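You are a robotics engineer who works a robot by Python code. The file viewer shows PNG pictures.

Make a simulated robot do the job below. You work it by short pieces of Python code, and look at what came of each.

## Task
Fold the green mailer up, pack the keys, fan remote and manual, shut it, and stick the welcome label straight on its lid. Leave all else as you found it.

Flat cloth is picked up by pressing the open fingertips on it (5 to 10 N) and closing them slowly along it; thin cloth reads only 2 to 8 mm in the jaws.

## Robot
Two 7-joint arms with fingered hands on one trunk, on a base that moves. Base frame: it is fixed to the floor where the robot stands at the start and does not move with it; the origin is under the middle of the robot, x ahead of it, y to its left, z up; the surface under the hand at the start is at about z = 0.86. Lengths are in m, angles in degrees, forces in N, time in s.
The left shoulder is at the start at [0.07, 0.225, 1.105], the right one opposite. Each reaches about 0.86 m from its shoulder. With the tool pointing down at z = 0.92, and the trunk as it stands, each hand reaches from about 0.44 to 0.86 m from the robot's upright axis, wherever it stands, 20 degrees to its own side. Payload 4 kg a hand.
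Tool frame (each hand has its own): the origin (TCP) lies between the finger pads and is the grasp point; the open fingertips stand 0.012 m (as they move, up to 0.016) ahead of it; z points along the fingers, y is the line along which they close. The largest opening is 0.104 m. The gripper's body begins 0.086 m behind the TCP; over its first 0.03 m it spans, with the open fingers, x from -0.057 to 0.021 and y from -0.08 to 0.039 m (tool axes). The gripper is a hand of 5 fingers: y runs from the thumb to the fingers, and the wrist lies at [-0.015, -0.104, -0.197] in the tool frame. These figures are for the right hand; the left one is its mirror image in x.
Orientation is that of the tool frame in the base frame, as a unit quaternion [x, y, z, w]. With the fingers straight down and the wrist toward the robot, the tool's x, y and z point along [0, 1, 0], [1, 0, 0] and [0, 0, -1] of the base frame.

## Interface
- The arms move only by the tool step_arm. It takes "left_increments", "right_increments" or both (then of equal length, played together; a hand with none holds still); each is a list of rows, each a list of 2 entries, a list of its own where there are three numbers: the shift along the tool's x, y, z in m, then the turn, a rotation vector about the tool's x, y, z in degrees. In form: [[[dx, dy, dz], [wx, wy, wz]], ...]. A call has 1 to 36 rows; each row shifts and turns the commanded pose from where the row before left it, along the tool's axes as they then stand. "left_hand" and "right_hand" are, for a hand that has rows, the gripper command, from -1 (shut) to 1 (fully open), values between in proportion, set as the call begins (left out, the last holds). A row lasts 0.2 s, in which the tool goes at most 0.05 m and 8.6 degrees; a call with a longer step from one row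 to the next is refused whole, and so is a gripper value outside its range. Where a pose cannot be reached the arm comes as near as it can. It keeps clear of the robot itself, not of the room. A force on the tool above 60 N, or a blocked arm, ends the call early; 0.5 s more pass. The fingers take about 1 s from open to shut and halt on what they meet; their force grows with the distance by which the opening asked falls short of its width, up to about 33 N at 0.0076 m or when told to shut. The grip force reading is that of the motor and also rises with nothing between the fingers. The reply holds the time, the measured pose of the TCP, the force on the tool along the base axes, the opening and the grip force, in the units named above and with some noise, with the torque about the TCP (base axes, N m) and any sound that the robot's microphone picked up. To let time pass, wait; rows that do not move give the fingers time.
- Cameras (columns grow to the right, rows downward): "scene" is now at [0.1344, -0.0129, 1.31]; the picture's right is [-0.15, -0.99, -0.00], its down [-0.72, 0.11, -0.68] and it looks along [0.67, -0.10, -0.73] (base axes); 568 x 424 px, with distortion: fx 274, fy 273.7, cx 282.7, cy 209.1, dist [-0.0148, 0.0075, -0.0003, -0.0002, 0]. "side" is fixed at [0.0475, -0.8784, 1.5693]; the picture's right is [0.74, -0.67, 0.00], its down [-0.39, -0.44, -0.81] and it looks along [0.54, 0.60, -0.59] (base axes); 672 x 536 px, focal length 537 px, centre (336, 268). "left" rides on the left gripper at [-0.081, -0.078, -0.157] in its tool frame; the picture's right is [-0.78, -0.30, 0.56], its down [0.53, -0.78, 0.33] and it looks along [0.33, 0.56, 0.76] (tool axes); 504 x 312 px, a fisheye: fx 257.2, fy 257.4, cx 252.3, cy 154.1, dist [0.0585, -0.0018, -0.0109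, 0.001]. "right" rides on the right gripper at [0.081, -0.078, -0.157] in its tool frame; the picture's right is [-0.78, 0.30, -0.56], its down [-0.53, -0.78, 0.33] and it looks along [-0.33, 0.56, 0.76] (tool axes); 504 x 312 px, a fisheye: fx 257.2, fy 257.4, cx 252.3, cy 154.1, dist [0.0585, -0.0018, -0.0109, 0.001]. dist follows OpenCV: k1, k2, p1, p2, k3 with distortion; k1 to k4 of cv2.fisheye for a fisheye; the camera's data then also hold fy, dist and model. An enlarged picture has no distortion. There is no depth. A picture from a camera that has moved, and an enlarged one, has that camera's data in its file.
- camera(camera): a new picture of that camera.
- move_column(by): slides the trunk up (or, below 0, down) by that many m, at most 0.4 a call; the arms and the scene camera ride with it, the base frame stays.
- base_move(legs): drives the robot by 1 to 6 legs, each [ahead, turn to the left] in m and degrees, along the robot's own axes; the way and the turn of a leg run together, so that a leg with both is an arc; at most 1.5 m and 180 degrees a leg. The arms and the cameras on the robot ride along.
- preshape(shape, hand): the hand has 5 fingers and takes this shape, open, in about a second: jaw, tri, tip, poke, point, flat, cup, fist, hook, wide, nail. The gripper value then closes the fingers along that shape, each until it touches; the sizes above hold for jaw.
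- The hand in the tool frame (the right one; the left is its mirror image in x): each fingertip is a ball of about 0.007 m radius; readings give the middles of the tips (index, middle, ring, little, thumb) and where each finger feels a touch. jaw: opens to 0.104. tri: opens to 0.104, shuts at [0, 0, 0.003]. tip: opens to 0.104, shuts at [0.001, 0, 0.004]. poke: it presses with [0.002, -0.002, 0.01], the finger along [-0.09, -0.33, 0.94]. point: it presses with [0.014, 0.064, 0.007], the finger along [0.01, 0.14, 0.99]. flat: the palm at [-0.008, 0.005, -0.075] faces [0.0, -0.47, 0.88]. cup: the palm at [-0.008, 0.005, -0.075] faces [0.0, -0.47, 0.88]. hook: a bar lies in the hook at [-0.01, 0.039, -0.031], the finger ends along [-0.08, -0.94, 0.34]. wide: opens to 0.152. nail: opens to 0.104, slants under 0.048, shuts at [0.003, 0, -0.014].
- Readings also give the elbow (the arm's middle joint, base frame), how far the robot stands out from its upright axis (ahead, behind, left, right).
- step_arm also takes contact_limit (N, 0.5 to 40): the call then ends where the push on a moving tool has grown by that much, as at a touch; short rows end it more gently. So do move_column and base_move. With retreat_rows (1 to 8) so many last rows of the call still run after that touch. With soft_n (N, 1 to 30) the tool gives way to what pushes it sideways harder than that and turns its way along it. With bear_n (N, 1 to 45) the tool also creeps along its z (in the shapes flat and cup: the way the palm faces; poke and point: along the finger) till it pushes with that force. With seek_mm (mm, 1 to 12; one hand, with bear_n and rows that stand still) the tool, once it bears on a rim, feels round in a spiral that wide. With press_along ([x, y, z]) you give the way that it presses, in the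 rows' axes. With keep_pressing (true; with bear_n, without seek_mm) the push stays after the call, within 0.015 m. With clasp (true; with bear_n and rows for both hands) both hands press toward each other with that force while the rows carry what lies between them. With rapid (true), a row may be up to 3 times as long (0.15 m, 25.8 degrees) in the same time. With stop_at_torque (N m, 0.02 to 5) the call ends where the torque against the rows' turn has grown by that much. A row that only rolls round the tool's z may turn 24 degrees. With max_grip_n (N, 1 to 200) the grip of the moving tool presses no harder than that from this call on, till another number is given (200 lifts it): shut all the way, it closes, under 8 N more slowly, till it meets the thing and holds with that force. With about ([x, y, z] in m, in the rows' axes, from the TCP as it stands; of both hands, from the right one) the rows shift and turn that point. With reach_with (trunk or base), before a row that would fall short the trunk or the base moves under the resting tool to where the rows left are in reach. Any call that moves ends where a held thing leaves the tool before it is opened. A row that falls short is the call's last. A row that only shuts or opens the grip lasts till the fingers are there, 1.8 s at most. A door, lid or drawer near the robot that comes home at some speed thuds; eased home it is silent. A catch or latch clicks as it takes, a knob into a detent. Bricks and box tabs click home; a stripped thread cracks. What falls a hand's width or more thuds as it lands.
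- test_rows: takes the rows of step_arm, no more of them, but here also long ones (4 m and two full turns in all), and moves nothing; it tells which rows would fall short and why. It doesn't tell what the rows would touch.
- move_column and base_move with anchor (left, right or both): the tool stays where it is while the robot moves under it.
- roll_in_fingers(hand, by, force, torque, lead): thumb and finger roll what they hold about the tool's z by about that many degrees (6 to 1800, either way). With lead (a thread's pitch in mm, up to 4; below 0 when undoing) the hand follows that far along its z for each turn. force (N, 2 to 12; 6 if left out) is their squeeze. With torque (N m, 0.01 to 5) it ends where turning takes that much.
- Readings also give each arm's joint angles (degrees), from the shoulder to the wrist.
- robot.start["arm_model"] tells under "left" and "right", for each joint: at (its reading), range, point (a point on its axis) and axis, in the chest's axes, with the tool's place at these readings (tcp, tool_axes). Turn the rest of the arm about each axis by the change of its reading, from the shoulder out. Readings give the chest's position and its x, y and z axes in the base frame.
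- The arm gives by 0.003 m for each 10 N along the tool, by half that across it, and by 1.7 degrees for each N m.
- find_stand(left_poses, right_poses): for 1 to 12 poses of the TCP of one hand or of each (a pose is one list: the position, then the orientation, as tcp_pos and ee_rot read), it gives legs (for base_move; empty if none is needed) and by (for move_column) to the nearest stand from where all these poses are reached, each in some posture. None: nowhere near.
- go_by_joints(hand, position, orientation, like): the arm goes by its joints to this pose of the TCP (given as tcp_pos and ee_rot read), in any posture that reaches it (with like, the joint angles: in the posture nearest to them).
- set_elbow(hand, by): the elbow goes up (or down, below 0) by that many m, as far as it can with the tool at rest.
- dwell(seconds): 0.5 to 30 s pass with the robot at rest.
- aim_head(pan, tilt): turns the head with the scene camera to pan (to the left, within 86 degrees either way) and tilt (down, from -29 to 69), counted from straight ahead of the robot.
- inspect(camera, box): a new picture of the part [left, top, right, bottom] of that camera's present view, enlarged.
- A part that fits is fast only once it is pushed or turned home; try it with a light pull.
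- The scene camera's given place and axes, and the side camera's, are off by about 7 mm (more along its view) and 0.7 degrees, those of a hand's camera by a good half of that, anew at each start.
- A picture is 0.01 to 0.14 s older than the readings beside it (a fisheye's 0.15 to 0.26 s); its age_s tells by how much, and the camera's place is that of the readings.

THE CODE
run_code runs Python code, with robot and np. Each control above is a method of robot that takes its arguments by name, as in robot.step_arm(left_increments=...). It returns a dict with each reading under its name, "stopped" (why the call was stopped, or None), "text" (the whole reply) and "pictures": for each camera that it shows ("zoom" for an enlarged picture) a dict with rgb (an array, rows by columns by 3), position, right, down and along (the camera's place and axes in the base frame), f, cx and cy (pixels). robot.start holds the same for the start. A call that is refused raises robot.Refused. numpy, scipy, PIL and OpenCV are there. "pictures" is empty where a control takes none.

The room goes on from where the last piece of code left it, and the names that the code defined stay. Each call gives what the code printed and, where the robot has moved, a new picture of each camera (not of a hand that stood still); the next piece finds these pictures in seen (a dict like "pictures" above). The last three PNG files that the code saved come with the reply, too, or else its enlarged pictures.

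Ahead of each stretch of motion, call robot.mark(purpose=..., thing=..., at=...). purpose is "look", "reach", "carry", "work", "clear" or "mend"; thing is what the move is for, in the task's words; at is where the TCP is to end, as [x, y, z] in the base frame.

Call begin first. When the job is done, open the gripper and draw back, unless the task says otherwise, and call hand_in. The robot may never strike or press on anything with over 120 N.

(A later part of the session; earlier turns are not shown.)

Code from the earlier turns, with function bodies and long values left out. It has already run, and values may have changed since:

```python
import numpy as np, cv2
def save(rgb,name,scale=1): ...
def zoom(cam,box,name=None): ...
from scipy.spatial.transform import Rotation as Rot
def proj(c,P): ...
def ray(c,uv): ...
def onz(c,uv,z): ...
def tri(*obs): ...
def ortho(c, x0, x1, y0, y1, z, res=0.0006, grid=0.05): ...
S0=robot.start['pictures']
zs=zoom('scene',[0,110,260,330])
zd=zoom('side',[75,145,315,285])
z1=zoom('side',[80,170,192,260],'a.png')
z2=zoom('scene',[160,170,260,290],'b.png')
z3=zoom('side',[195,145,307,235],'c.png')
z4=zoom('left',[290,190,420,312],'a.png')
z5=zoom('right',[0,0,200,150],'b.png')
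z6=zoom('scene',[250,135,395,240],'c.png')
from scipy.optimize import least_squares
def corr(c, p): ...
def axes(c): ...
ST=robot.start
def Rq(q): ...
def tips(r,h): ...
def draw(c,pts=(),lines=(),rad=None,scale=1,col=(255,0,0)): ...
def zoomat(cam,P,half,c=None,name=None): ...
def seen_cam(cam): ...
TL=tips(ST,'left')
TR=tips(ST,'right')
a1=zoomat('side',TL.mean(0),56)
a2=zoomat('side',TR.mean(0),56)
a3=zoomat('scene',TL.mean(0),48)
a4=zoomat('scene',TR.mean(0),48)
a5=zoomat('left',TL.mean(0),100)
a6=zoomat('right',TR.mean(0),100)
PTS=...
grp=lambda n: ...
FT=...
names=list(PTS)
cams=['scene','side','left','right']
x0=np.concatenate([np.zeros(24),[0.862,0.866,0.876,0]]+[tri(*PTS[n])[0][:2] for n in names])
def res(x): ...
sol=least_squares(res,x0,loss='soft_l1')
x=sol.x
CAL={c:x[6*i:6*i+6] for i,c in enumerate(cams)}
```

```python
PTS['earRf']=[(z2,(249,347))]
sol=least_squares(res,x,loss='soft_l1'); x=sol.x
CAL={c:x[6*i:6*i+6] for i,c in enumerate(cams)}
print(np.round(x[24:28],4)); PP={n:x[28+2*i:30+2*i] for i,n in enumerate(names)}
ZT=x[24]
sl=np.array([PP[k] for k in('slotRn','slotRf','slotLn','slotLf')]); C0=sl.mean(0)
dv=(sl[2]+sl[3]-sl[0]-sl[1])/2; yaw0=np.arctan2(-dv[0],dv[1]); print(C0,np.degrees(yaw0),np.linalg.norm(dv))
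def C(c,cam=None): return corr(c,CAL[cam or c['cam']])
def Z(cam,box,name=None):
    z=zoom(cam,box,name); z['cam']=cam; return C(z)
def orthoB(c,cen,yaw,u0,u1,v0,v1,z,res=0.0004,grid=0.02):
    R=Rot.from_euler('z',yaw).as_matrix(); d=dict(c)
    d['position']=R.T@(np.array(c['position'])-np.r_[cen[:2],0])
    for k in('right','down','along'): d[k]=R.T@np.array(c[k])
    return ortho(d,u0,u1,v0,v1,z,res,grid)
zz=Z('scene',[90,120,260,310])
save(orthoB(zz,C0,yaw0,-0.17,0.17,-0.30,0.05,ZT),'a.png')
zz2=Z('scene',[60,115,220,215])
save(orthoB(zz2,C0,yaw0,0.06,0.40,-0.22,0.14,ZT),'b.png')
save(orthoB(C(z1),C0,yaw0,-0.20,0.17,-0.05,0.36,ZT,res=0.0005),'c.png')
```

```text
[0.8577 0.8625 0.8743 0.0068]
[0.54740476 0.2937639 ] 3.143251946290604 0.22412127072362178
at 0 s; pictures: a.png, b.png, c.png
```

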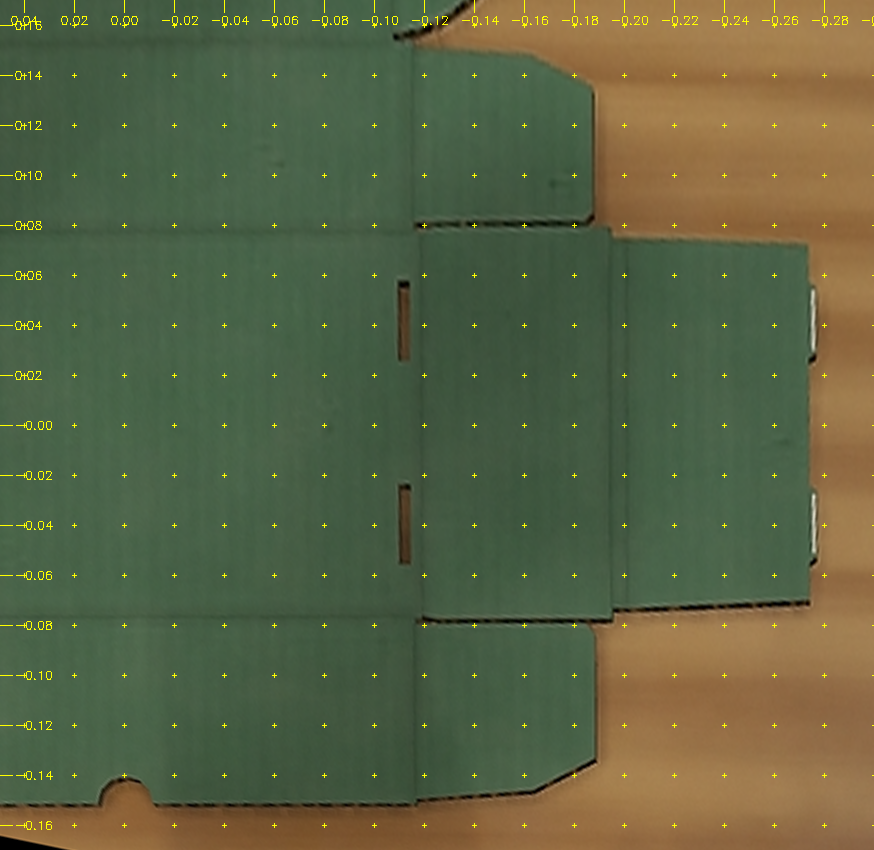

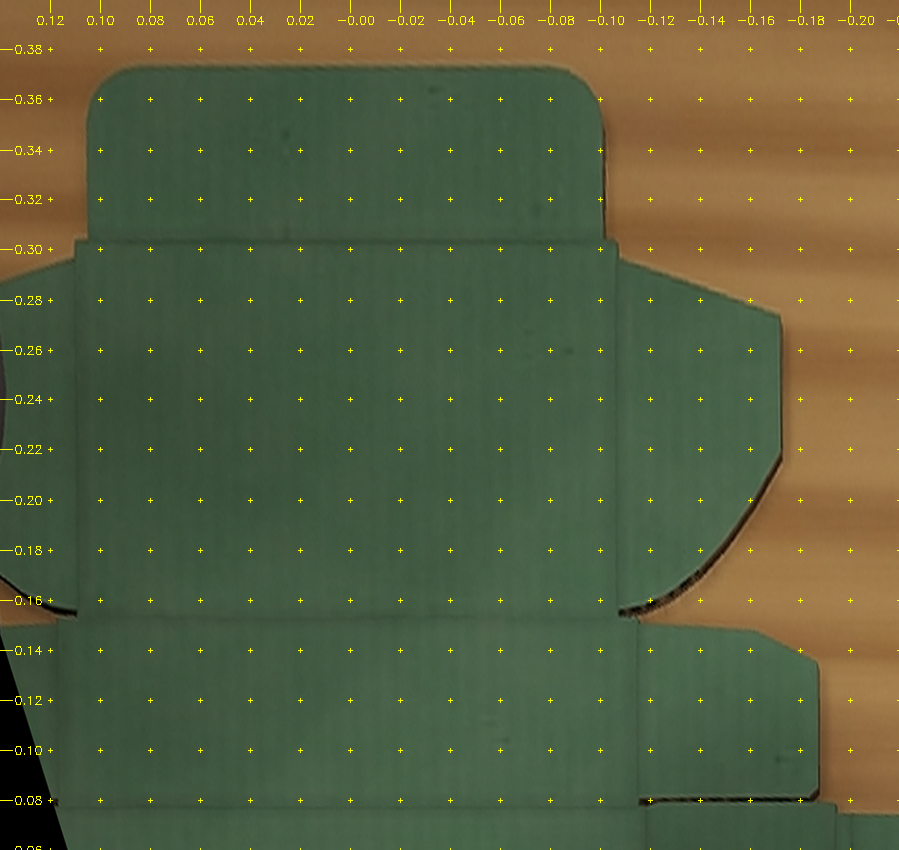

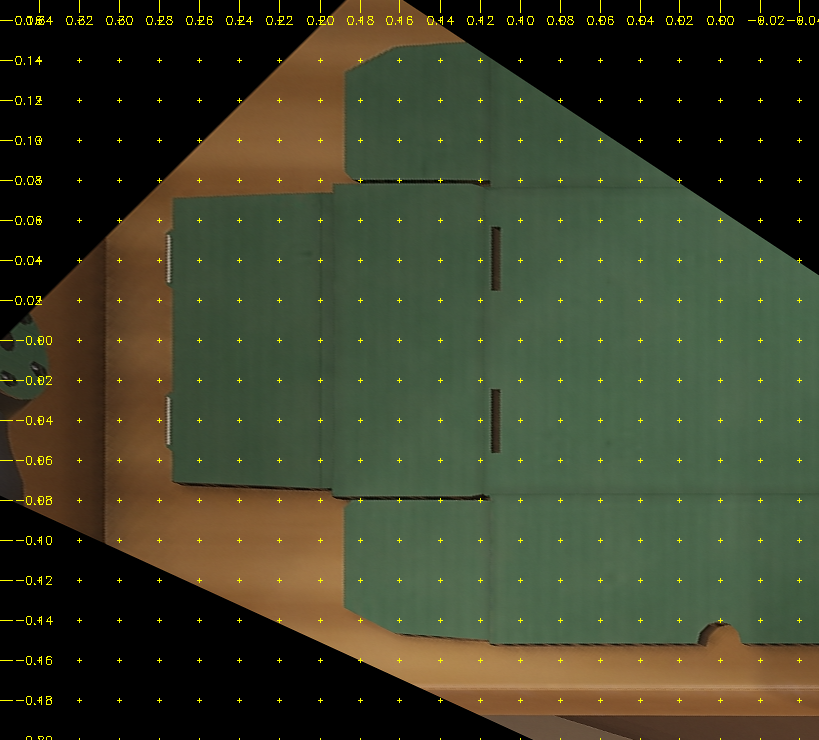

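```python
def totool(r,h,P): return (np.array(P)-np.array(r[h+'_tcp_pos']))@Rq(r[h+'_ee_rot'])
A1,A3,A5=C(a1),C(a3),C(a5)
for n,o in dict(thTip=[(A1,(104,369)),(A3,(319,397))],thIP=[(A1,(113,308)),(A3,(310,302))],thMCP=[(A1,(130,210)),(A3,(292,160)),(A5,(312,440))],thCMC=[(A1,(160,76)),(A5,(142,345))],
    inTip=[(A1,(393,283)),(A3,(364,211)),(A5,(315,183))],inDIP=[(A1,(380,243)),(A5,(294,180))],inPIP=[(A1,(358,190)),(A5,(255,168))],inMCP=[(A1,(310,82)),(A5,(172,138))]).items():
    p,e=tri(*o); print(n,np.round(totool(ST,'left',p),4),e)
AM=ST['arm_model']
def fk(h,q,full=False):
    m=AM[h]; R=np.eye(3); t=np.zeros(3); pts=[]; ax=[]
    for i in range(7):
        p=np.array(m['point'][i]); a=np.array(m['axis'][i]); a=a/np.linalg.norm(a)
        pts.append(R@p+t); ax.append(R@a)
        Ri=Rot.from_rotvec(a*np.radians(q[i]-m['at'][i])).as_matrix()
        t=R@(p-Ri@p)+t; R=R@Ri
    P=R@np.array(m['tcp'])+t; Rt=R@np.array(m['tool_axes']).T
    return (P,Rt,np.array(pts),np.array(ax)) if full else (P,Rt)
def chest(r): return np.array(r['chest position']),np.array(r['chest axes']).T
def ik(h,P,R,ch,q0,it=60,w=0.02):
    cp,cR=ch; P=cR.T@(np.array(P)-cp); R=cR.T@R; q=np.array(q0,float); lim=np.array(AM[h]['range'])
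    mid=lim.mean(1); half=(lim[:,1]-lim[:,0])/2
    for k in range(it):
        p,r,pts,ax=fk(h,q,True)
        e=np.r_[P-p,0.2*Rot.from_matrix(R@r.T).as_rotvec()]
        J=np.vstack([np.cross(ax,p-pts).T,0.2*ax.T])
        Ji=J.T@np.linalg.inv(J@J.T+1e-4*np.eye(6))
        g=-w*((q-mid)/half)**5*(k<it-8)*8
        dq=Ji@e+(np.eye(7)-np.linalg.pinv(J)@J)@g
        dq*=min(1,0.3/max(1e-9,abs(dq).max()))
        q=np.clip(q+np.degrees(dq),lim[:,0]+1,lim[:,1]-1)
    p,r,pts,ax=fk(h,q,True)
    return q,np.linalg.norm(P-p),np.degrees(np.linalg.norm(Rot.from_matrix(R@r.T).as_rotvec())),cp+pts@cR.T
R0=np.array([[0,1,0],[1,0,0],[0,0,-1.]]).T
def Rz(d): return Rot.from_euler('z',d,degrees=True).as_matrix()
def ori(yaw,pitch=0,roll=0):
    # yaw of tool y about the vertical; pitch>0 swings the fingers forward (wrist down); roll>0 swings the fingers to the tool's +x (left)
    return Rz(yaw)@R0@Rot.from_euler('y',roll,degrees=True).as_matrix()@Rot.from_euler('x',-pitch,degrees=True).as_matrix()
print(np.round(ori(0,20)[:,2],2),np.round(ori(0,0,20)[:,2],2))
ZB=0.855
BOX=dict(c=np.r_[C0,ZB],yaw=np.degrees(yaw0))
def B(u,v,z=0,b=None):
    b=b or BOX; return b['c']+Rz(b['yaw'])@np.array([u,v,z])
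BOX2=dict(c=np.array([0.55,0.125,ZB]),yaw=3.1)
keys=[('left',B(0,.05,.012),ori(3-45)),('right',B(-.13,-.06,0),ori(13,12)),('right',B(.15,-.12,0),ori(93,12)),('right',B(.04,-.1,.06),ori(80,30)),('right',B(0,-.26,0),ori(93,12)),('right',B(0,-.11,.03),ori(93)),
 ('right',B(0,-.04,.012,BOX2),ori(48)),('left',B(0,.26,0,BOX2),ori(-87,12)),('left',B(0,.11,.03,BOX2),ori(-87)),('right',[.655,-.13,.87],ori(15)),('right',[.64,-.26,.875],ori(100)),('right',[.46,-.53,.93],ori(0,70))]
for (bx,by,hd,up) in [(0,0,0,.1),(0,0,15,.1),(0,0,15,.2),(0.05,0.03,15,.15),(0.04,0.13,3,.15)]:
    ch=(np.array([bx,by,1.104+up]),Rz(hd)); print('stand',bx,by,hd,up)
    for h,P,R in keys:
        q,e,a,pts=ik(h,P,R,ch,[30,40,0,90,0,-40,0])
        print('  ',h,np.round(P,2),np.round(q).astype(int),round(e,3),round(a),np.round(pts[3],2))
```

```text
thTip [ 0.     -0.0595  0.0091] [0.0001, 0.0001]
thIP [-0.0027 -0.054  -0.0131] [0.0004, 0.0004]
thMCP [-0.006  -0.0444 -0.0447] [0.0011, 0.0011, 0.0017]
thCMC [-0.007  -0.0275 -0.0877] [0.0008, 0.0008]
inTip [-0.0059  0.0584  0.0096] [0.0003, 0.0007, 0.0007]
inDIP [-0.0049  0.0541 -0.0061] [0.0006, 0.0006]
inPIP [-0.0035  0.0487 -0.0276] [0.0003, 0.0003]
inMCP [-0.011   0.0289 -0.0738] [0.0006, 0.0006]
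[ 0.34  0.   -0.94] [ 0.    0.34 -0.94]
stand 0 0 0 0.1
   left [0.54 0.34 0.87] [ 27  56 -26  92  77 -63 -29] 0.0 0 [0.17 0.49 1.04]
   right [0.42 0.23 0.86] [ 31 -16 -73  87 -18 -88  62] 0.0 0 [ 0.23 -0.11  0.94]
   right [0.7  0.18 0.86] [ 65 -16 -49  20  84 -60 -78] 0.087 4 [ 0.36 -0.12  1.08]
   right [0.59 0.2  0.92] [ 54  -1 -55  57  91 -45 -56] 0.0 0 [ 0.34 -0.2   1.02]
   right [0.56 0.03 0.86] [ 53  15 -55  67  89 -67 -61] 0.0 0 [ 0.33 -0.29  1.02]
   right [0.55 0.18 0.88] [ 67  -9 -68  48  82 -65 -47] 0.0 0 [ 0.37 -0.15  1.08]
   right [0.55 0.09 0.87] [ 49   8 -58  85  39 -69  12] 0.0 0 [ 0.33 -0.26  1.  ]
   left [0.54 0.38 0.86] [ 46  50 -39  53 109 -91 -97] 0.0 0 [0.24 0.47 1.06]
   left [0.54 0.23 0.88] [ 52  46 -51  81  97 -78 -65] 0.0 0 [0.26 0.45 1.07]
   right [ 0.66 -0.13  0.87] [ 42  18 -34  82  27 -74  16] 0.0 0 [ 0.3  -0.31  0.98]
   right [ 0.64 -0.26  0.88] [  70   23  -55   27   95  -92 -102] 0.0 0 [ 0.37 -0.34  1.11]
   right [ 0.46 -0.53  0.93] [-31  40  24  92  18  35  30] 0.0 0 [-0.04 -0.44  0.98]
stand 0 0 15 0.1
   left [0.54 0.34 0.87] [ 48  35 -44  78  73 -67 -34] 0.0 0 [0.17 0.47 1.03]
   right [0.42 0.23 0.86] [ 21  -9 -59  99 -29 -91  56] 0.0 0 [ 0.23 -0.1   0.91]
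   right [0.7  0.18 0.86] [ 67   0 -44  20  88 -63 -79] 0.03 2 [ 0.42 -0.1   1.09]
   right [0.59 0.2  0.92] [ 44  18 -44  78  80 -44 -42] 0.0 0 [ 0.37 -0.22  0.99]
   right [0.56 0.03 0.86] [ 41  35 -44  85  88 -64 -54] 0.0 0 [ 0.36 -0.32  1.  ]
   right [0.55 0.18 0.88] [ 59  13 -59  72  73 -68 -34] 0.0 0 [ 0.41 -0.18  1.04]
   right [0.55 0.09 0.87] [ 38  23 -44 101  34 -75  15] 0.0 0 [ 0.35 -0.26  0.97]
   left [0.54 0.38 0.86] [  66   22  -49   24  100  -96 -107] 0.0 0 [0.26 0.42 1.09]
   left [0.54 0.23 0.88] [ 64  23 -62  63  96 -80 -71] 0.0 0 [0.25 0.42 1.07]
   right [ 0.66 -0.13  0.87] [ 27  33 -17  97  28 -77  19] 0.0 0 [ 0.31 -0.33  0.96]
   right [ 0.64 -0.26  0.88] [ 54  53 -48  55 103 -88 -91] 0.0 0 [ 0.36 -0.4   1.09]
   right [ 0.46 -0.53  0.93] [-40  22  50  92  -5  40  51] 0.0 0 [-0.02 -0.38  0.97]
stand 0 0 15 0.2
   left [0.54 0.34 0.87] [ 41  30 -43  66  71 -59 -45] 0.0 0 [0.17 0.44 1.09]
   right [0.42 0.23 0.86] [ 17  -6 -61  86 -32 -78  66] 0.0 0 [ 0.22 -0.12  1.  ]
   right [0.7  0.18 0.86] [ 63  -6 -45   5  96 -55 -96] 0.056 3 [ 0.4  -0.08  1.17]
   right [0.59 0.2  0.92] [ 39  14 -44  64  90 -39 -63] 0.0 0 [ 0.35 -0.21  1.06]
   right [0.56 0.03 0.86] [ 36  29 -45  71  89 -58 -68] 0.0 0 [ 0.34 -0.3   1.07]
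   right [0.55 0.18 0.88] [ 50   9 -57  61  70 -60 -45] 0.0 0 [ 0.39 -0.17  1.1 ]
   right [0.55 0.09 0.87] [ 27  18 -40  90  27 -63   6] 0.0 0 [ 0.3  -0.24  1.03]
   left [0.54 0.38 0.86] [  64   13  -48    3   97  -90 -124] 0.023 1 [0.28 0.37 1.17]
   left [0.54 0.23 0.88] [ 56  17 -59  50  90 -76 -83] 0.0 0 [0.25 0.38 1.13]
   right [ 0.66 -0.13  0.87] [ 20  25 -14  86  21 -64  12] 0.0 0 [ 0.28 -0.3   1.03]
   right [ 0.64 -0.26  0.88] [  49   43  -43   40   97  -84 -104] 0.0 0 [ 0.37 -0.36  1.15]
   right [ 0.46 -0.53  0.93] [-33  25  39  71   2  54  38] 0.0 0 [ 0.02 -0.38  1.05]
stand 0.05 0.03 15 0.15
   left [0.54 0.34 0.87] [ 36  38 -42  89  67 -63 -29] 0.0 0 [0.18 0.5  1.05]
   right [0.42 0.23 0.86] [  6  -6 -59 103 -40 -85  55] 0.0 0 [ 0.21 -0.11  0.93]
   right [0.7  0.18 0.86] [ 59   4 -44  27  88 -63 -80] 0.0 0 [ 0.46 -0.1   1.1 ]
   right [0.59 0.2  0.92] [ 35  24 -46  88  79 -39 -42] 0.0 0 [ 0.39 -0.24  1.01]
   right [0.56 0.03 0.86] [ 30  40 -43  92  87 -58 -56] 0.0 0 [ 0.37 -0.33  1.04]
   right [0.55 0.18 0.88] [ 48  19 -58  85  67 -66 -30] 0.0 0 [ 0.43 -0.2   1.05]
   right [0.55 0.09 0.87] [ 23  25 -40 109  27 -72  13] 0.0 0 [ 0.34 -0.26  0.98]
   left [0.54 0.38 0.86] [ 51  32 -50  50 104 -87 -98] 0.0 0 [0.24 0.48 1.08]
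   left [0.54 0.23 0.88] [ 54  27 -62  76  90 -74 -65] 0.0 0 [0.27 0.46 1.09]
   right [ 0.66 -0.13  0.87] [ 12  34 -11 104  26 -72  17] 0.0 0 [ 0.3  -0.32  0.99]
   right [ 0.64 -0.26  0.88] [ 38  58 -39  64 103 -84 -93] 0.0 0 [ 0.37 -0.4   1.12]
   right [ 0.46 -0.53  0.93] [-39  20  52  79  -8  54  52] 0.0 0 [ 0.03 -0.34  1.01]
stand 0.04 0.13 3 0.15
   left [0.54 0.34 0.87] [ 24  41 -34 103  55 -63 -11] 0.0 0 [0.21 0.57 1.03]
   right [0.42 0.23 0.86] [  2   1 -57 112 -33 -78  44] 0.0 0 [ 0.14 -0.08  0.92]
   right [0.7  0.18 0.86] [ 62  -1 -47  22  91 -67 -88] 0.017 2 [ 0.42 -0.05  1.11]
   right [0.59 0.2  0.92] [ 37  20 -44  81  90 -49 -58] 0.0 0 [ 0.33 -0.18  1.01]
   right [0.56 0.03 0.86] [ 38  35 -46  80  95 -68 -71] 0.0 0 [ 0.31 -0.26  1.04]
   right [0.55 0.18 0.88] [ 51  18 -62  81  76 -67 -42] 0.0 0 [ 0.38 -0.16  1.06]
   right [0.55 0.09 0.87] [ 29  28 -43 104  40 -68   1] 0.0 0 [ 0.28 -0.22  1.  ]
   left [0.54 0.38 0.86] [ 35  44 -40  76 102 -75 -82] 0.0 0 [0.24 0.59 1.06]
   left [0.54 0.23 0.88] [ 48  32 -57  88  83 -69 -50] 0.0 0 [0.31 0.53 1.07]
   right [ 0.66 -0.13  0.87] [ 25  34 -19  90  36 -67   5] 0.0 0 [ 0.27 -0.26  1.01]
   right [ 0.64 -0.26  0.88] [  66   33  -49   14   91  -96 -121] 0.0 0 [ 0.4  -0.24  1.15]
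   right [ 0.46 -0.53  0.93] [-27  50  19  54  20  63  41] 0.0 0 [ 0.06 -0.35  1.06]
at 0 s; pictures: none, as the robot has not moved
```

```python
from scipy.interpolate import PchipInterpolator, CubicSpline
from scipy.spatial.transform import RotationSpline, Slerp
print('sheet',tri((C(S0['scene'],'scene'),(388,29)),(C(S0['side'],'side'),(419,179))),tri((C(S0['scene'],'scene'),(395,178)),(C(S0['side'],'side'),(371,331))))
print('base front',onz(C(S0['scene'],'scene'),(283,408),0.25),onz(C(S0['scene'],'scene'),(283,408),0.35))
LAST=dict(ST); CMD={}
def pose(h,r=None):
    r=r or LAST; return np.array(r[h+'_tcp_pos'],float),Rq(r[h+'_ee_rot'])
def upd(r,sync=()):
    for k,v in r.items():
        if k!='pictures': LAST[k]=v
    for h in sync: CMD[h]=pose(h)
    return r
upd(ST,('left','right'))
def show(r,hs=('left','right')):
    import re
    print('t',r.get('time_s'),'stopped:',r.get('stopped'))
    for l in r['text'].split('\n'):
        k=l.split(':')[0]
        if k in('time_s','trunk travel left (down, up)','stands out','chest position','chest axes','head pan, tilt','robot x, y, heading') or k.endswith('_shape'): continue
        if any(k.startswith(o+'_') for o in('left','right') if o not in hs): continue
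        print('  ',l)
robot.mark(purpose='reach',thing='green mailer',at=[float(a) for a in B(0,0.05,0.012)])
r=upd(robot.move_column(by=0.13)); 
r=upd(robot.base_move(legs=[[0,18],[0.055,0]]),('left','right')); print(r['text'])
r=upd(robot.aim_head(pan=8,tilt=52)); print(r['head pan, tilt'])
```

```text
sheet (array([ 0.7574824 , -0.33274788,  1.13310298]), [0.0123, 0.0123]) (array([ 0.61211701, -0.36772063,  0.85885941]), [0.0001, 0.0001])
base front [ 0.26067483 -0.0328347   0.25      ] [ 0.24933086 -0.03108431  0.35      ]
time_s: 4.8
left_tcp_pos: [0.6169, 0.2585, 1.2306]
left_ee_rot: [0.59, 0.808, -0.003, -0.002]
left_wrist_force: [0.5, 0.2, -0.1]
left_moment: [0.01, 0.02, -0.02]
left_gripper_width: 0.1037
left_grasp_force: 0.1
left_shape: jaw
left_fingertips: [[-0.0061, 0.0587, 0.0028], [0.011, 0.0593, 0.004], [0.0279, 0.0599, -0.0001], [0.0426, 0.057, -0.0194], [0.0001, -0.0586, 0.0024]]
left_joint angles: [83.9, 9.9, -42.2, 84.8, 39.1, -113.6, 44.6]
left_elbow: [0.348, 0.392, 1.2138]
right_tcp_pos: [0.6191, -0.2269, 1.1541]
right_ee_rot: [0.59, 0.808, -0.001, -0.001]
right_wrist_force: [1.1, -0.3, -0.4]
right_moment: [-0.04, 0.06, 0.01]
right_gripper_width: 0.1037
right_grasp_force: 0.0
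right_shape: jaw
right_fingertips: [[0.0061, 0.0588, 0.0032], [-0.0115, 0.0589, 0.0034], [-0.028, 0.0587, -0.0002], [-0.0434, 0.0575, -0.0194], [-0.0008, -0.0594, 0.0026]]
right_joint angles: [3.8, 98.0, 13.7, 117.0, 87.1, -69.5, 30.8]
right_elbow: [0.3005, -0.4819, 1.2837]
trunk travel left (down, up): [-0.728, 0.212]
robot x, y, heading: [0.0502, 0.0197, 17.8]
stands out: [0.687, 0.27, 0.343, 0.622]
chest position: [0.0552, 0.0167, 1.2336]
chest axes: [[0.9528, 0.3035, -0.0027], [-0.3035, 0.9528, 0.0003], [0.0026, 0.0005, 1.0]]
head pan, tilt: [-8.6, 47.1]
[8.0, 51.9]
at 6 s; pictures: scene, right, left, side
```

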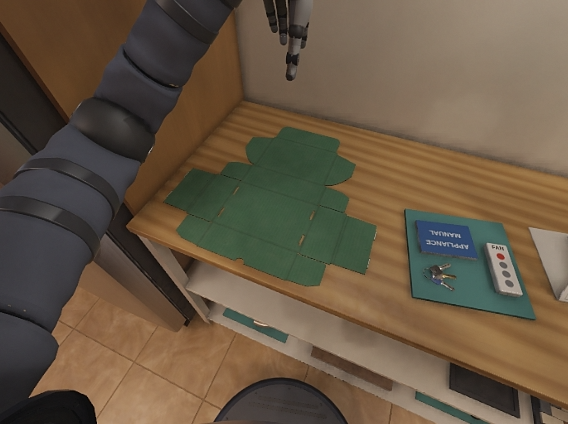

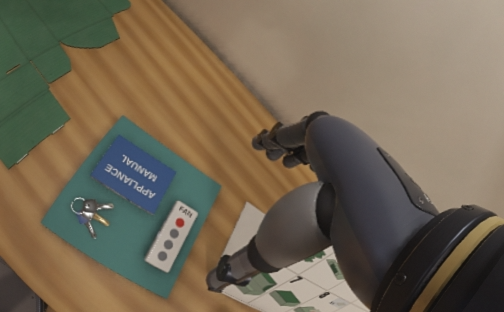

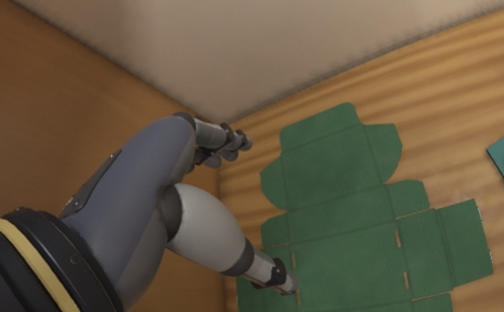

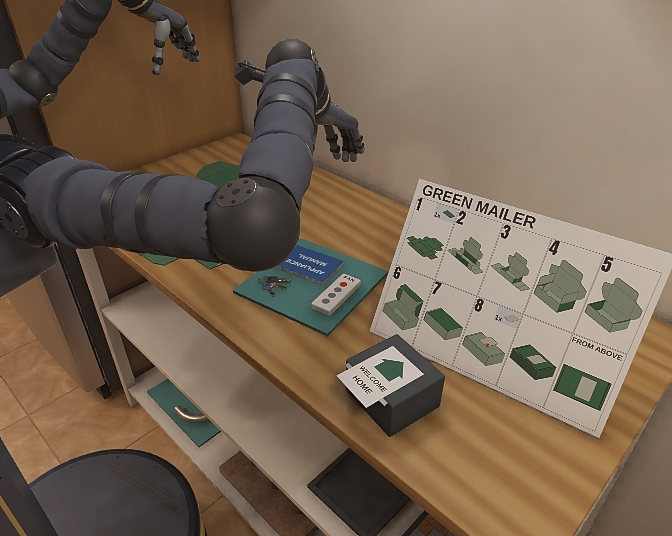

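```python
TH=0.003; HU=0.0765; HV=0.1185; EV=0.1155
ANG=dict(front=0,back=0,lid=0,tuck=0,efR=0,efL=0,ebR=0,ebL=0,dR=0,dL=0,oR=0,oL=0,tR=0,tL=0,iR=0,iL=0)
def hinge(p,ax,deg):
    R=Rot.from_rotvec(np.array(ax,float)*np.radians(deg)).as_matrix(); T=np.eye(4); T[:3,:3]=R; p=np.array([p[0],p[1],TH/2]); T[:3,3]=p-R@p; return T
def panelT(a):
    T=dict(base=np.eye(4))
    T['front']=hinge((-HU,0),(0,1,0),a['front']); T['back']=hinge((HU,0),(0,-1,0),a['back'])
    T['lid']=T['back']@hinge((0.153,0),(0,-1,0),a['lid']); T['tuck']=T['lid']@hinge((0.303,0),(0,-1,0),a['tuck'])
    for n,s in(('L',1),('R',-1)):
        T['ef'+n]=T['front']@hinge((0,s*EV),(s,0,0),a['ef'+n]); T['eb'+n]=T['back']@hinge((0,s*EV),(s,0,0),a['eb'+n])
        T['d'+n]=T['lid']@hinge((0,s*.108),(s,0,0),a['d'+n]); T['o'+n]=hinge((0,s*HV),(s,0,0),a['o'+n])
        T['t'+n]=T['o'+n]@hinge((0,s*.194),(s,0,0),a['t'+n]); T['i'+n]=T['t'+n]@hinge((0,s*.2005),(s,0,0),a['i'+n])
    return T
POLY=dict(base=[(-HU,-HV),(-HU,HV),(HU,HV),(HU,-HV)],front=[(-HU,-EV),(-.151,-EV),(-.151,-.011),(-.141,0),(-.151,.011),(-.151,EV),(-HU,EV)],back=[(HU,-EV),(.153,-EV),(.153,EV),(HU,EV)],
  lid=[(.153,-.108),(.303,-.108),(.303,.108),(.153,.108)],tuck=[(.303,-.103),(.353,-.103),(.367,-.097),(.373,-.083),(.373,.083),(.367,.097),(.353,.103),(.303,.103)])
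for n,s in(('L',1),('R',-1)):
    ear=[(.079,EV),(.079,.184),(.083,.188),(.134,.188),(.1465,.163),(.1495,EV)]
    POLY['ef'+n]=[(-u,s*v) for u,v in ear]; POLY['eb'+n]=[(u,s*v) for u,v in ear]
    POLY['d'+n]=[(u,s*v) for u,v in[(.156,.108),(.159,.122),(.168,.137),(.187,.154),(.217,.173),(.273,.173),(.296,.108)]]
    POLY['o'+n]=[(u,s*v) for u,v in[(-.078,HV),(-.078,.194),(.078,.194),(.078,HV)]]
    POLY['t'+n]=[(u,s*v) for u,v in[(-.074,.194),(-.074,.2005),(.074,.2005),(.074,.194)]]
    POLY['i'+n]=[(u,s*v) for u,v in[(-.074,.2005),(-.071,.2735),(-.056,.2735),(-.054,.277),(-.028,.277),(-.026,.2735),(.026,.2735),(.028,.277),(.054,.277),(.056,.2735),(.071,.2735),(.074,.2005)]]
def PT(name,u,v,a=None,b=None,w=TH/2):
    p=(panelT(a or ANG)[name]@np.array([u,v,w,1]))[:3]; return B(*p,b=b)
def boxlines(a=None,b=None,only=None,w=TH/2):
    T=panelT(a or ANG); L=[]
    for n,pl in POLY.items():
        if only and n not in only: continue
        L.append([B(*(T[n]@np.array([u,v,w,1]))[:3],b=b) for u,v in pl+pl[:1]])
    if not only or 'base' in only:
      for s in(1,-1):
        for t in(1,-1): L.append([B(t*u,s*v,TH,b=b) for u,v in[(.025,.110),(.057,.110),(.057,.1143),(.025,.1143),(.025,.110)]])
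    return L
def ZA(cam,P,half):
    c=C(seen_cam(cam),cam); z=zoomat(cam,P,half,c); z['cam']=cam; return C(z)
r=upd(robot.preshape(shape='nail',hand='right')); show(r,('right',))
z=ZA('scene',B(0.08,0),125); save(draw(z,lines=boxlines(w=TH),scale=2),'a.png')
z=ZA('side',pose('right')[0]+[0,0,.04],56); save(draw(z,tips(LAST,'right'),rad=.007),'b.png')
```

```text
t 6.9 stopped: None
   right_tcp_pos: [0.6164, -0.2282, 1.1559]
   right_ee_rot: [0.591, 0.807, -0.001, 0.0]
   right_wrist_force: [0.3, 0.5, -0.5]
   right_moment: [0.0, -0.02, 0.0]
   right_gripper_width: 0.1028
   right_grasp_force: 0.0
   right_fingertips: [[0.0016, 0.057, 0.0026], [-0.0096, -0.0026, -0.0455], [-0.0255, -0.0066, -0.0517], [-0.0364, -0.0088, -0.0554], [-0.0008, -0.0594, 0.0026]]
   right_joint angles: [4.0, 97.9, 13.7, 117.1, 87.0, -69.6, 30.8]
   right_elbow: [0.3011, -0.4844, 1.2865]
at 7 s; pictures: scene, side, a.png, b.png
```

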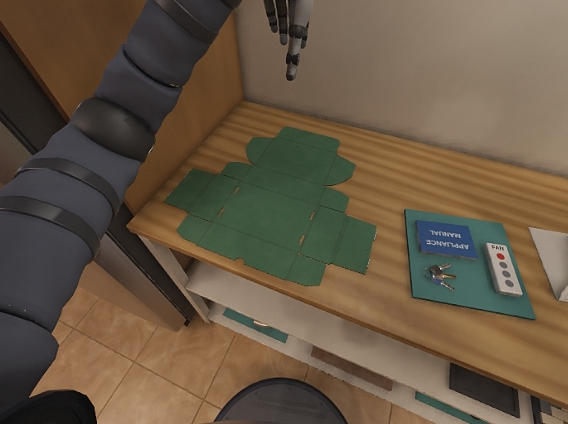

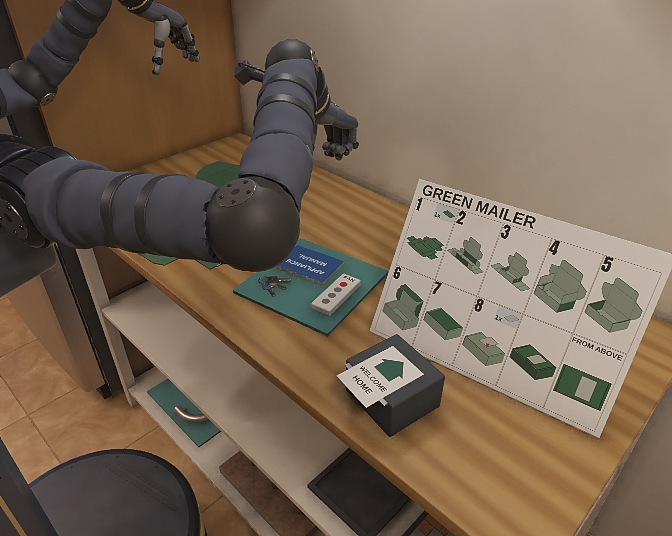

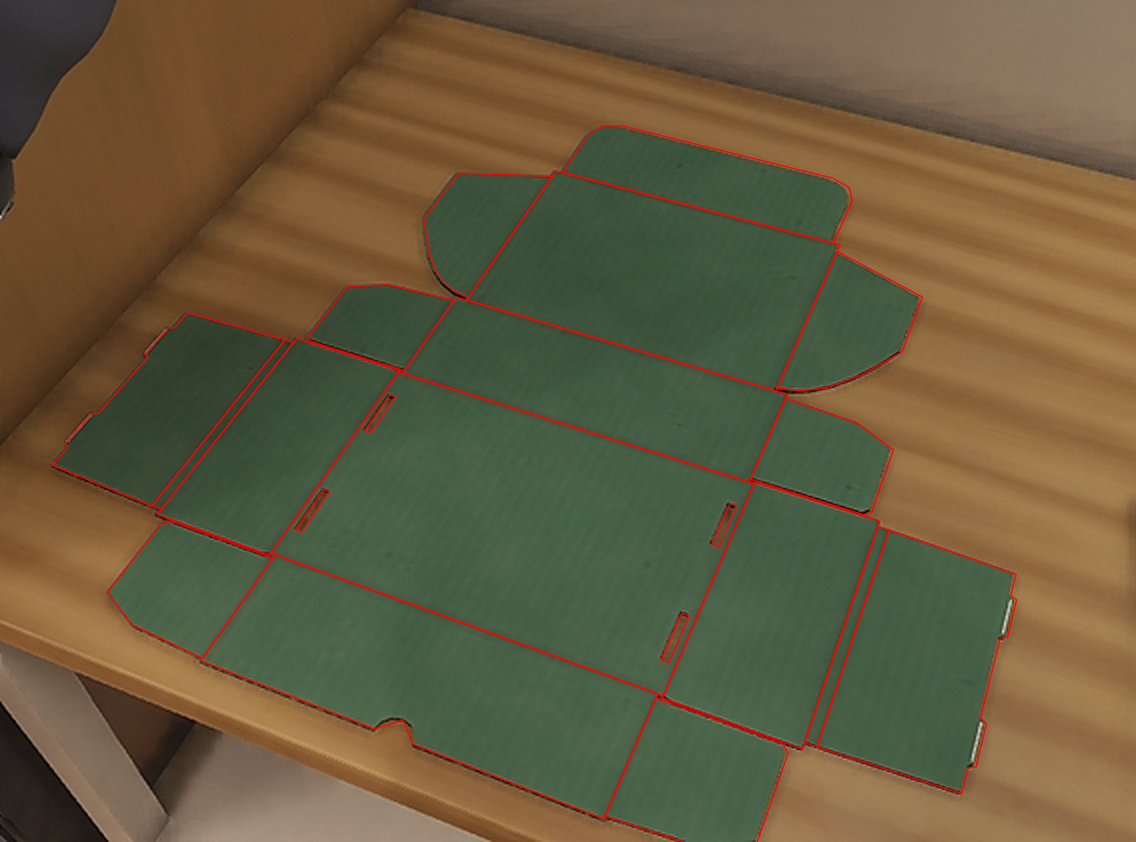

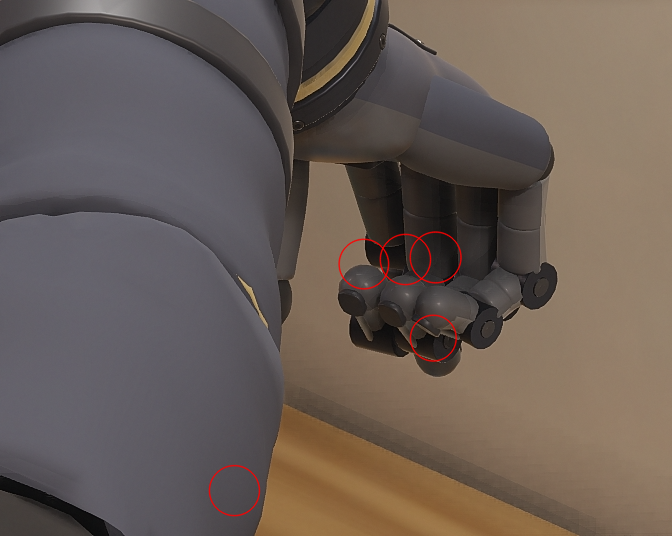

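```python
def spline(start,wps,v=0.04,w=7.0,n=None,ease=True):
    P=np.array([start[0]]+[p for p,_ in wps],float); Rs=Rot.from_matrix(np.array([start[1]]+[R for _,R in wps]))
    d=np.maximum(np.linalg.norm(np.diff(P,axis=0),axis=1)/v,np.degrees((Rs[1:]*Rs[:-1].inv()).magnitude())/w); d=np.maximum(d,1e-3)
    s=np.r_[0,np.cumsum(d)]; fp=PchipInterpolator(s,P); fr=Slerp(s,Rs)
    N=n or max(1,int(np.ceil(s[-1]*(1.15 if ease else 1)-1e-6))+(1 if ease else 0))
    while True:
        t=np.arange(1,N+1)/N
        if ease and N>3:
            a=min(0.3,2.0/N); tt=np.linspace(0,1,400); vv=np.minimum(1,np.minimum(tt,1-tt)/a+0.1); cs=np.r_[0,np.cumsum((vv[1:]+vv[:-1])/2)]; t=np.interp(t,tt,cs/cs[-1])
        t=np.clip(t*s[-1],0,s[-1]); out=[(fp(k),fr(k).as_matrix()) for k in t]
        rw=torows(start,out)
        if max(np.linalg.norm(a) for a,_ in rw)<0.0495 and max(np.linalg.norm(b) for _,b in rw)<8.5: return out
        N+=1
def torows(start,poses):
    p,R=start; rw=[]
    for p2,R2 in poses:
        rw.append([[float(a) for a in R.T@(p2-p)],[float(a) for a in Rot.from_matrix(R.T@R2).as_rotvec(degrees=True)]]); p,R=p2,R2
    return rw
def both(wl,wr,**k):
    a=spline(CMD['left'],wl,**k); b=spline(CMD['right'],wr,**k); n=max(len(a),len(b))
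    return spline(CMD['left'],wl,n=n,**k),spline(CMD['right'],wr,n=n,**k)
def G(w): return float(np.clip(2*w/0.104-1,-1,1))
def test(left=None,right=None):
    k={}
    if left: k['left_increments']=torows(CMD['left'],left)
    if right: k['right_increments']=torows(CMD['right'],right)
    print(robot.test_rows(**k)['text'])
def run(left=None,right=None,lg=None,rg=None,quiet=False,**k):
    hs=[]
    for h,ps,g in(('left',left,lg),('right',right,rg)):
        if ps:
            k[h+'_increments']=torows(CMD[h],ps); hs.append(h)
            if g is not None: k[h+'_hand']=g
    r=upd(robot.step_arm(**k))
    for h,ps in(('left',left),('right',right)):
        if ps:
            CMD[h]=ps[-1]; p,R=pose(h); e=p-ps[-1][0]; ea=np.degrees(Rot.from_matrix(R@ps[-1][1].T).magnitude())
            if r['stopped'] or k.get('bear_n') or k.get('soft_n') or np.linalg.norm(e)>0.008 or ea>3: CMD[h]=(p,R)
            if not quiet: print(h,'err mm',np.round(e*1000,1),'deg',round(ea,1),'box',np.round(toB(p),4))
    if not quiet: show(r,hs)
    return r
def toB(P,b=None):
    b=b or BOX; return (np.array(P)-b['c'])@Rz(b['yaw'])
def OB(yaw,pitch=0,roll=0): return ori(BOX['yaw']+yaw,pitch,roll)
def at(P,R,off): return (np.array(P)-R@np.array(off,float),R)
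def mark(p,thing,P): robot.mark(purpose=p,thing=thing,at=[round(float(a),4) for a in P])
def elbows(h,ps):
    q=np.array(LAST[h+'_joint angles']); ch=chest(LAST); out=[]
    for p,R in ps:
        q,e,a,pts=ik(h,p,R,ch,q,it=14,w=0.01); out.append((q.copy(),e,pts[3]))
    return out
CMD['left']=pose('left'); CMD['right']=pose('right')
HOLD=(B(0.0,0.06,0.035),OB(-70))
Rf=OB(8,12); PR=at(B(-0.163,-0.06,0.045),Rf,(0,-0.024,0.005))
pl,pr=both([(HOLD[0]+[0,0,0.09],OB(-55)),HOLD],[(PR[0]+[0.02,-0.08,0.1],OB(12,8)),PR])
print(len(pl)); test(pl,pr)
for h,ps in(('left',pl),('right',pr)):
    for q,e,el in elbows(h,ps)[::4]+elbows(h,ps)[-1:]: print(h,np.round(q),round(e,3),np.round(el,2))
```

```text
18
right hand would fall short: row 11, 12, 13, 14, 15, 16, 17, 18 (row 11: joint 1, 2, 4 at its end (1 is at the shoulder); short by 0.034 m and 1.0 degrees; another posture of the arm reaches the last pose; with reach_with the robot looks for a place from which the rows are in reach)
left fingertips at the last pose, as now bent (base frame): [[0.561, 0.297, 0.886], [0.577, 0.303, 0.885], [0.593, 0.309, 0.889], [0.606, 0.317, 0.908], [0.52, 0.407, 0.887]]
right fingertips at the last pose, as now bent (base frame): [[0.465, 0.241, 0.92], [0.399, 0.218, 0.954], [0.397, 0.201, 0.96], [0.396, 0.19, 0.964], [0.353, 0.218, 0.897]]
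left [  85.   13.  -46.   86.   44. -111.   46.] 0.0 [0.34 0.41 1.22]
left [ 83.  33. -54.  97.  64. -92.  33.] 0.0 [0.27 0.5  1.21]
left [ 74.  44. -57.  99.  77. -77.   7.] 0.0 [0.22 0.53 1.18]
left [ 65.  46. -59.  93.  88. -69. -25.] 0.0 [0.19 0.54 1.14]
left [ 58.  40. -61.  78.  95. -69. -57.] 0.0 [0.21 0.51 1.1 ]
left [ 57.  39. -61.  76.  95. -69. -60.] 0.0 [0.21 0.51 1.09]
right [  3. 100.  14. 119.  87. -68.  34.] 0.0 [ 0.3  -0.48  1.3 ]
right [-15. 123.  28. 139.  79. -56.  75.] 0.0 [ 0.33 -0.42  1.41]
right [-44. 146.  55. 143.  65. -70. 115.] 0.003 [ 0.44 -0.28  1.43]
right [-65. 146.  69. 138.  54. -93. 132.] 0.14 [ 0.49 -0.26  1.35]
right [ -65.  146.   61.  137.   48. -109.  164.] 0.334 [ 0.49 -0.26  1.34]
right [ -65.  146.   60.  138.   48. -111.  168.] 0.355 [ 0.49 -0.26  1.34]
at 7 s; pictures: scene, side
```

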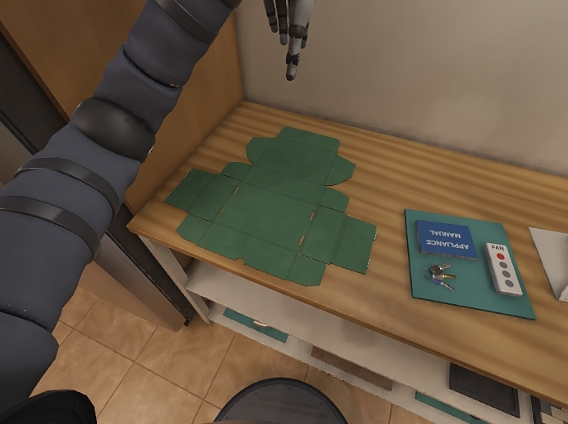

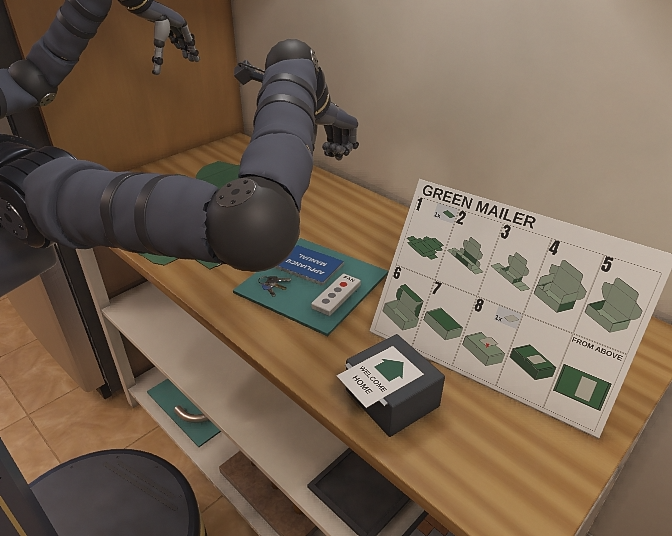

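```python
sc=C(seen['scene'],'scene'); sd=C(seen['side'],'side')
print('post',tri((sc,(188,324)),(sd,(106,396))), onz(sc,(178,332),0),onz(sc,(90,280),0),onz(sd,(88,403),0),onz(sd,(25,320),0))
print('corner',tri((sc,(244,99)),(sd,(243,132))))
def family(h,P,R,ch=None,n=40):
    ch=ch or chest(LAST); rng=np.random.default_rng(0); lim=np.array(AM[h]['range']); out=[]
    for k in range(n):
        q,e,a,pts=ik(h,P,R,ch,lim[:,0]+(lim[:,1]-lim[:,0])*(.15+.7*rng.random(7)),it=40,w=0.0)
        if e<1e-3 and a<.5: out.append((np.min(np.minimum(q-lim[:,0],lim[:,1]-q)),q,pts[3]))
    out.sort(key=lambda t:t[2][2]); return out
for h,(P,R) in(('left',HOLD),('right',PR)):
    print(h)
    for m,q,el in family(h,P,R): print(round(m),np.round(q).astype(int),np.round(el,2))
```

```text
post (array([0.31565482, 0.65593973, 0.01644223]), [0.0017, 0.0017]) [0.26697714 0.68333173 0.        ] [0.26993995 1.2960004  0.        ] [0.25427854 0.68509754 0.        ] [0.2345746 1.318326  0.       ]
corner (array([1.00793924, 0.63725277, 0.85006975]), [0.0008, 0.0008])
left
5 [  37    1    8   76 -144  110  102] [0.25 0.33 0.98]
15 [  38   14  -10   76   56 -100  -68] [0.23 0.39 0.99]
18 [  38   18  -15   76 -120   97  114] [0.22 0.41 1.  ]
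20 [ 39  20 -18  76  63 -95 -65] [0.22 0.42 1.  ]
27 [  42   26  -29   76 -108   88  118] [0.21 0.45 1.02]
27 [ 42  27 -30  76  73 -88 -62] [0.21 0.45 1.02]
32 [  45   30  -36   76 -101   83  119] [0.21 0.47 1.04]
32 [ 46  31 -37  76  79 -83 -60] [0.21 0.47 1.04]
35 [ 47  33 -42  76  82 -80 -60] [0.21 0.48 1.05]
34 [  88   40 -113   76  -47   47  108] [0.24 0.52 1.21]
10 [  98   35 -132   76  154  -41  -83] [0.26 0.51 1.26]
4 [ 103   30 -143   76  -10   39   86] [0.28 0.49 1.28]
1 [ 104   29 -146   76   -6   38   84] [0.28 0.48 1.29]
1 [ 104   29 -146   76   -6   38   84] [0.28 0.48 1.29]
1 [104 -16 146  76  88  72  39] [0.38 0.27 1.29]
1 [104 -16 146  76  88  72  39] [0.38 0.27 1.29]
right
8 [  6 -15 -57 109 -46 -95  47] [ 0.2  -0.07  0.92]
6 [  2 -17 -54 109 -49 -91  43] [ 0.17 -0.06  0.92]
13 [  15   -9  -63  109  -37 -102   55] [ 0.25 -0.08  0.92]
5 [  0 -18 -53 109 -50 -90  42] [ 0.16 -0.06  0.92]
3 [ -1 -20 -52 109 -52 -88  41] [ 0.15 -0.06  0.93]
1 [ -5 -22 -50 109 -54 -85  38] [ 0.13 -0.05  0.93]
1 [  -5  -22  -50  109  126   85 -142] [ 0.13 -0.05  0.93]
1 [  34   -2  -77  109  163  112 -105] [ 0.36 -0.09  0.96]
1 [  64   -1  -99  109 -163  112  -71] [ 0.46 -0.06  1.08]
3 [  64   -1 -100  109   18 -112  110] [ 0.46 -0.06  1.09]
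4 [  67   -2 -102  109   21 -111  113] [ 0.46 -0.06  1.1 ]
5 [  70   -2 -104  109   24 -110  116] [ 0.47 -0.05  1.11]
5 [  71   -3 -105  109 -155  110  -63] [ 0.47 -0.05  1.12]
12 [  90  -11 -119  109 -136   97  -44] [ 0.47 -0.    1.23]
7 [  99  -16 -124  109 -129   89  -37] [0.45 0.02 1.27]
at 7 s; pictures: none, as the robot has not moved
```

```python
for yaw,pit,v in[(8,12,-.09),(20,12,-.09),(15,25,-.09),(25,20,-.09),(30,12,-.09)]:
    Rf=OB(yaw,pit); P,R=at(B(-0.158,v,0.0),Rf,(0,-0.024,0.005))
    f=family('right',P,R,n=25); f=[t for t in f if t[1][5]<0]; f.sort(key=lambda t:-t[0]); print(yaw,pit,v)
    for m,q,el in f[:3]: print('   ',round(m),np.round(q).astype(int),np.round(el,2))
```

```text
8 12 -0.09
    11 [ -3 -12 -51 111 -48 -84  45] [ 0.16 -0.1   0.91]
    7 [  62    4 -105  111   13 -108  113] [ 0.46 -0.09  1.07]
    6 [  56    5 -101  111    8 -109  107] [ 0.45 -0.1   1.05]
20 12 -0.09
    17 [  63    8 -107  114   11  -98  106] [ 0.47 -0.11  1.08]
    16 [  60    9 -104  114    8  -99  102] [ 0.47 -0.12  1.06]
    1 [-17 -22 -39 114 -45 -65  19] [ 0.08 -0.07  0.94]
15 25 -0.09
    8 [  47    8 -101  113  -17 -107   96] [ 0.42 -0.13  1.  ]
    6 [  55    5 -109  113   -9 -109  106] [ 0.45 -0.11  1.04]
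    1 [-27 -22 -41 113 -64 -46  34] [ 0.03 -0.08  0.96]
25 20 -0.09
    18 [  53   12 -103  116   -8  -97   95] [ 0.45 -0.14  1.03]
    17 [  60   10 -109  116   -3  -98  103] [ 0.47 -0.13  1.06]
    1 [-24 -22 -37 116 -44 -49  12] [ 0.04 -0.08  0.95]
30 12 -0.09
    27 [  75    7 -117  117   15  -87  111] [ 0.5  -0.1   1.14]
    25 [  63   12 -106  117    8  -90   97] [ 0.48 -0.14  1.08]
    25 [ 45  14 -89 117  -3 -90  79] [ 0.42 -0.17  1.  ]
at 7 s; pictures: none, as the robot has not moved
```

```python
HOLD=(B(0.0,0.06,0.03),OB(-70))
pl=spline(CMD['left'],[(HOLD[0]+[0,0,0.09],OB(-55)),HOLD])
mark('reach','green mailer',B(0,0.06,0.014))
r=run(left=pl,lg=G(0.05))
print(np.round(toB(tips(LAST,'left')),4))
pl=spline(CMD['left'],[(B(0,0.06,0.004),OB(-70))],v=0.003,ease=False)
r=run(left=pl,contact_limit=6)
print(np.round(toB(tips(LAST,'left')),4))
Rf=OB(22,12); PR=at(B(-0.165,-0.08,0.07),Rf,(0,-0.024,0.005))
qg,e,a,pts=ik('right',*PR,chest(LAST),[55,12,-98,115,3,-94,90],w=0); print(np.round(qg),e)
q0=np.array(LAST['right_joint angles']); cp,cR=chest(LAST)
for t in np.linspace(0,1,7):
    p,R,pts,ax=fk('right',q0+(qg-q0)*t,True); print(np.round(cp+cR@p,2),np.round(cp+cR@pts[3],2),np.round(cp+cR@pts[5],2))
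```

```text
left err mm [-1.6  2.1 -1. ] deg 0.5 box [-0.0015  0.0622  0.029 ]
t 10.6 stopped: None
   left_tcp_pos: [0.5425, 0.3558, 0.884]
   left_ee_rot: [0.98, 0.201, -0.003, 0.003]
   left_wrist_force: [0.2, -0.1, -0.7]
   left_moment: [0.02, -0.03, 0.01]
   left_gripper_width: 0.0496
   left_grasp_force: 0.0
   left_fingertips: [[-0.0053, 0.032, 0.0042], [0.0108, 0.0327, 0.004], [0.0271, 0.0323, -0.0002], [0.0428, 0.0352, -0.0116], [-0.0002, -0.0329, 0.0033]]
   left_joint angles: [48.2, 33.6, -44.4, 75.1, 84.7, -78.2, -60.6]
   left_elbow: [0.2088, 0.4813, 1.0569]
   left joints allow a turn about the tool's z of: [110.0, -160.0]
[[ 0.0045  0.0303  0.025 ]
 [ 0.0198  0.0352  0.0251]
 [ 0.035   0.0412  0.0292]
 [ 0.0508  0.0439  0.0405]
 [-0.013   0.093   0.0255]]
left err mm [-0.1 -0.9 15.5] deg 0.4 box [-0.0002  0.0591  0.0195]
t 12.3 stopped: stopped in row 6 (left hand): the force on the tool changed by as much as was asked; the commanded pose now lies on the row's line, as far along as the tool got
   left_tcp_pos: [0.544, 0.3528, 0.8745]
   left_ee_rot: [0.979, 0.202, -0.001, 0.003]
   left_wrist_force: [0.0, 0.6, 1.0]
   left_moment: [0.02, 0.0, -0.01]
   left_gripper_width: 0.0505
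   left_grasp_force: 0.1
   left_fingertips: [[-0.0053, 0.032, 0.0042], [0.0108, 0.0327, 0.004], [0.0271, 0.0323, -0.0002], [0.0428, 0.0352, -0.0116], [-0.0002, -0.0329, 0.0033]]
   left_touch: [-, [0.0083, 0.0315, 0.0121], -, -, -]
   left_joint angles: [47.5, 33.3, -44.5, 74.5, 84.2, -77.4, -61.3]
   left_elbow: [0.2062, 0.4791, 1.0524]
   left joints allow a turn about the tool's z of: [110.0, -150.0]
   stopped in row 6 (left hand): the force on the tool changed by as much as was asked; the commanded pose now lies on the row's line, as far along as the tool got
[[ 0.0059  0.0272  0.0155]
 [ 0.0212  0.0321  0.0156]
 [ 0.0364  0.0382  0.0198]
 [ 0.0522  0.0409  0.0312]
 [-0.0117  0.0899  0.016 ]]
[  58.    7.  -91.  120.    9. -107.   90.] 1.3597399555105182e-16
[ 0.62 -0.23  1.16] [ 0.3  -0.48  1.28] [ 0.52 -0.28  1.35]
[ 0.61 -0.23  1.05] [ 0.31 -0.48  1.2 ] [ 0.54 -0.28  1.26]
[ 0.59 -0.17  0.96] [ 0.34 -0.45  1.12] [ 0.54 -0.22  1.17]
[ 0.56 -0.07  0.9 ] [ 0.38 -0.38  1.06] [ 0.53 -0.12  1.12]
[0.52 0.04 0.89] [ 0.42 -0.3   1.03] [ 0.47 -0.    1.1 ]
[0.47 0.14 0.9 ] [ 0.45 -0.21  1.03] [0.39 0.09 1.11]
[0.41 0.21 0.93] [ 0.46 -0.11  1.06] [0.28 0.14 1.11]
at 12 s; pictures: scene, left, side
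```

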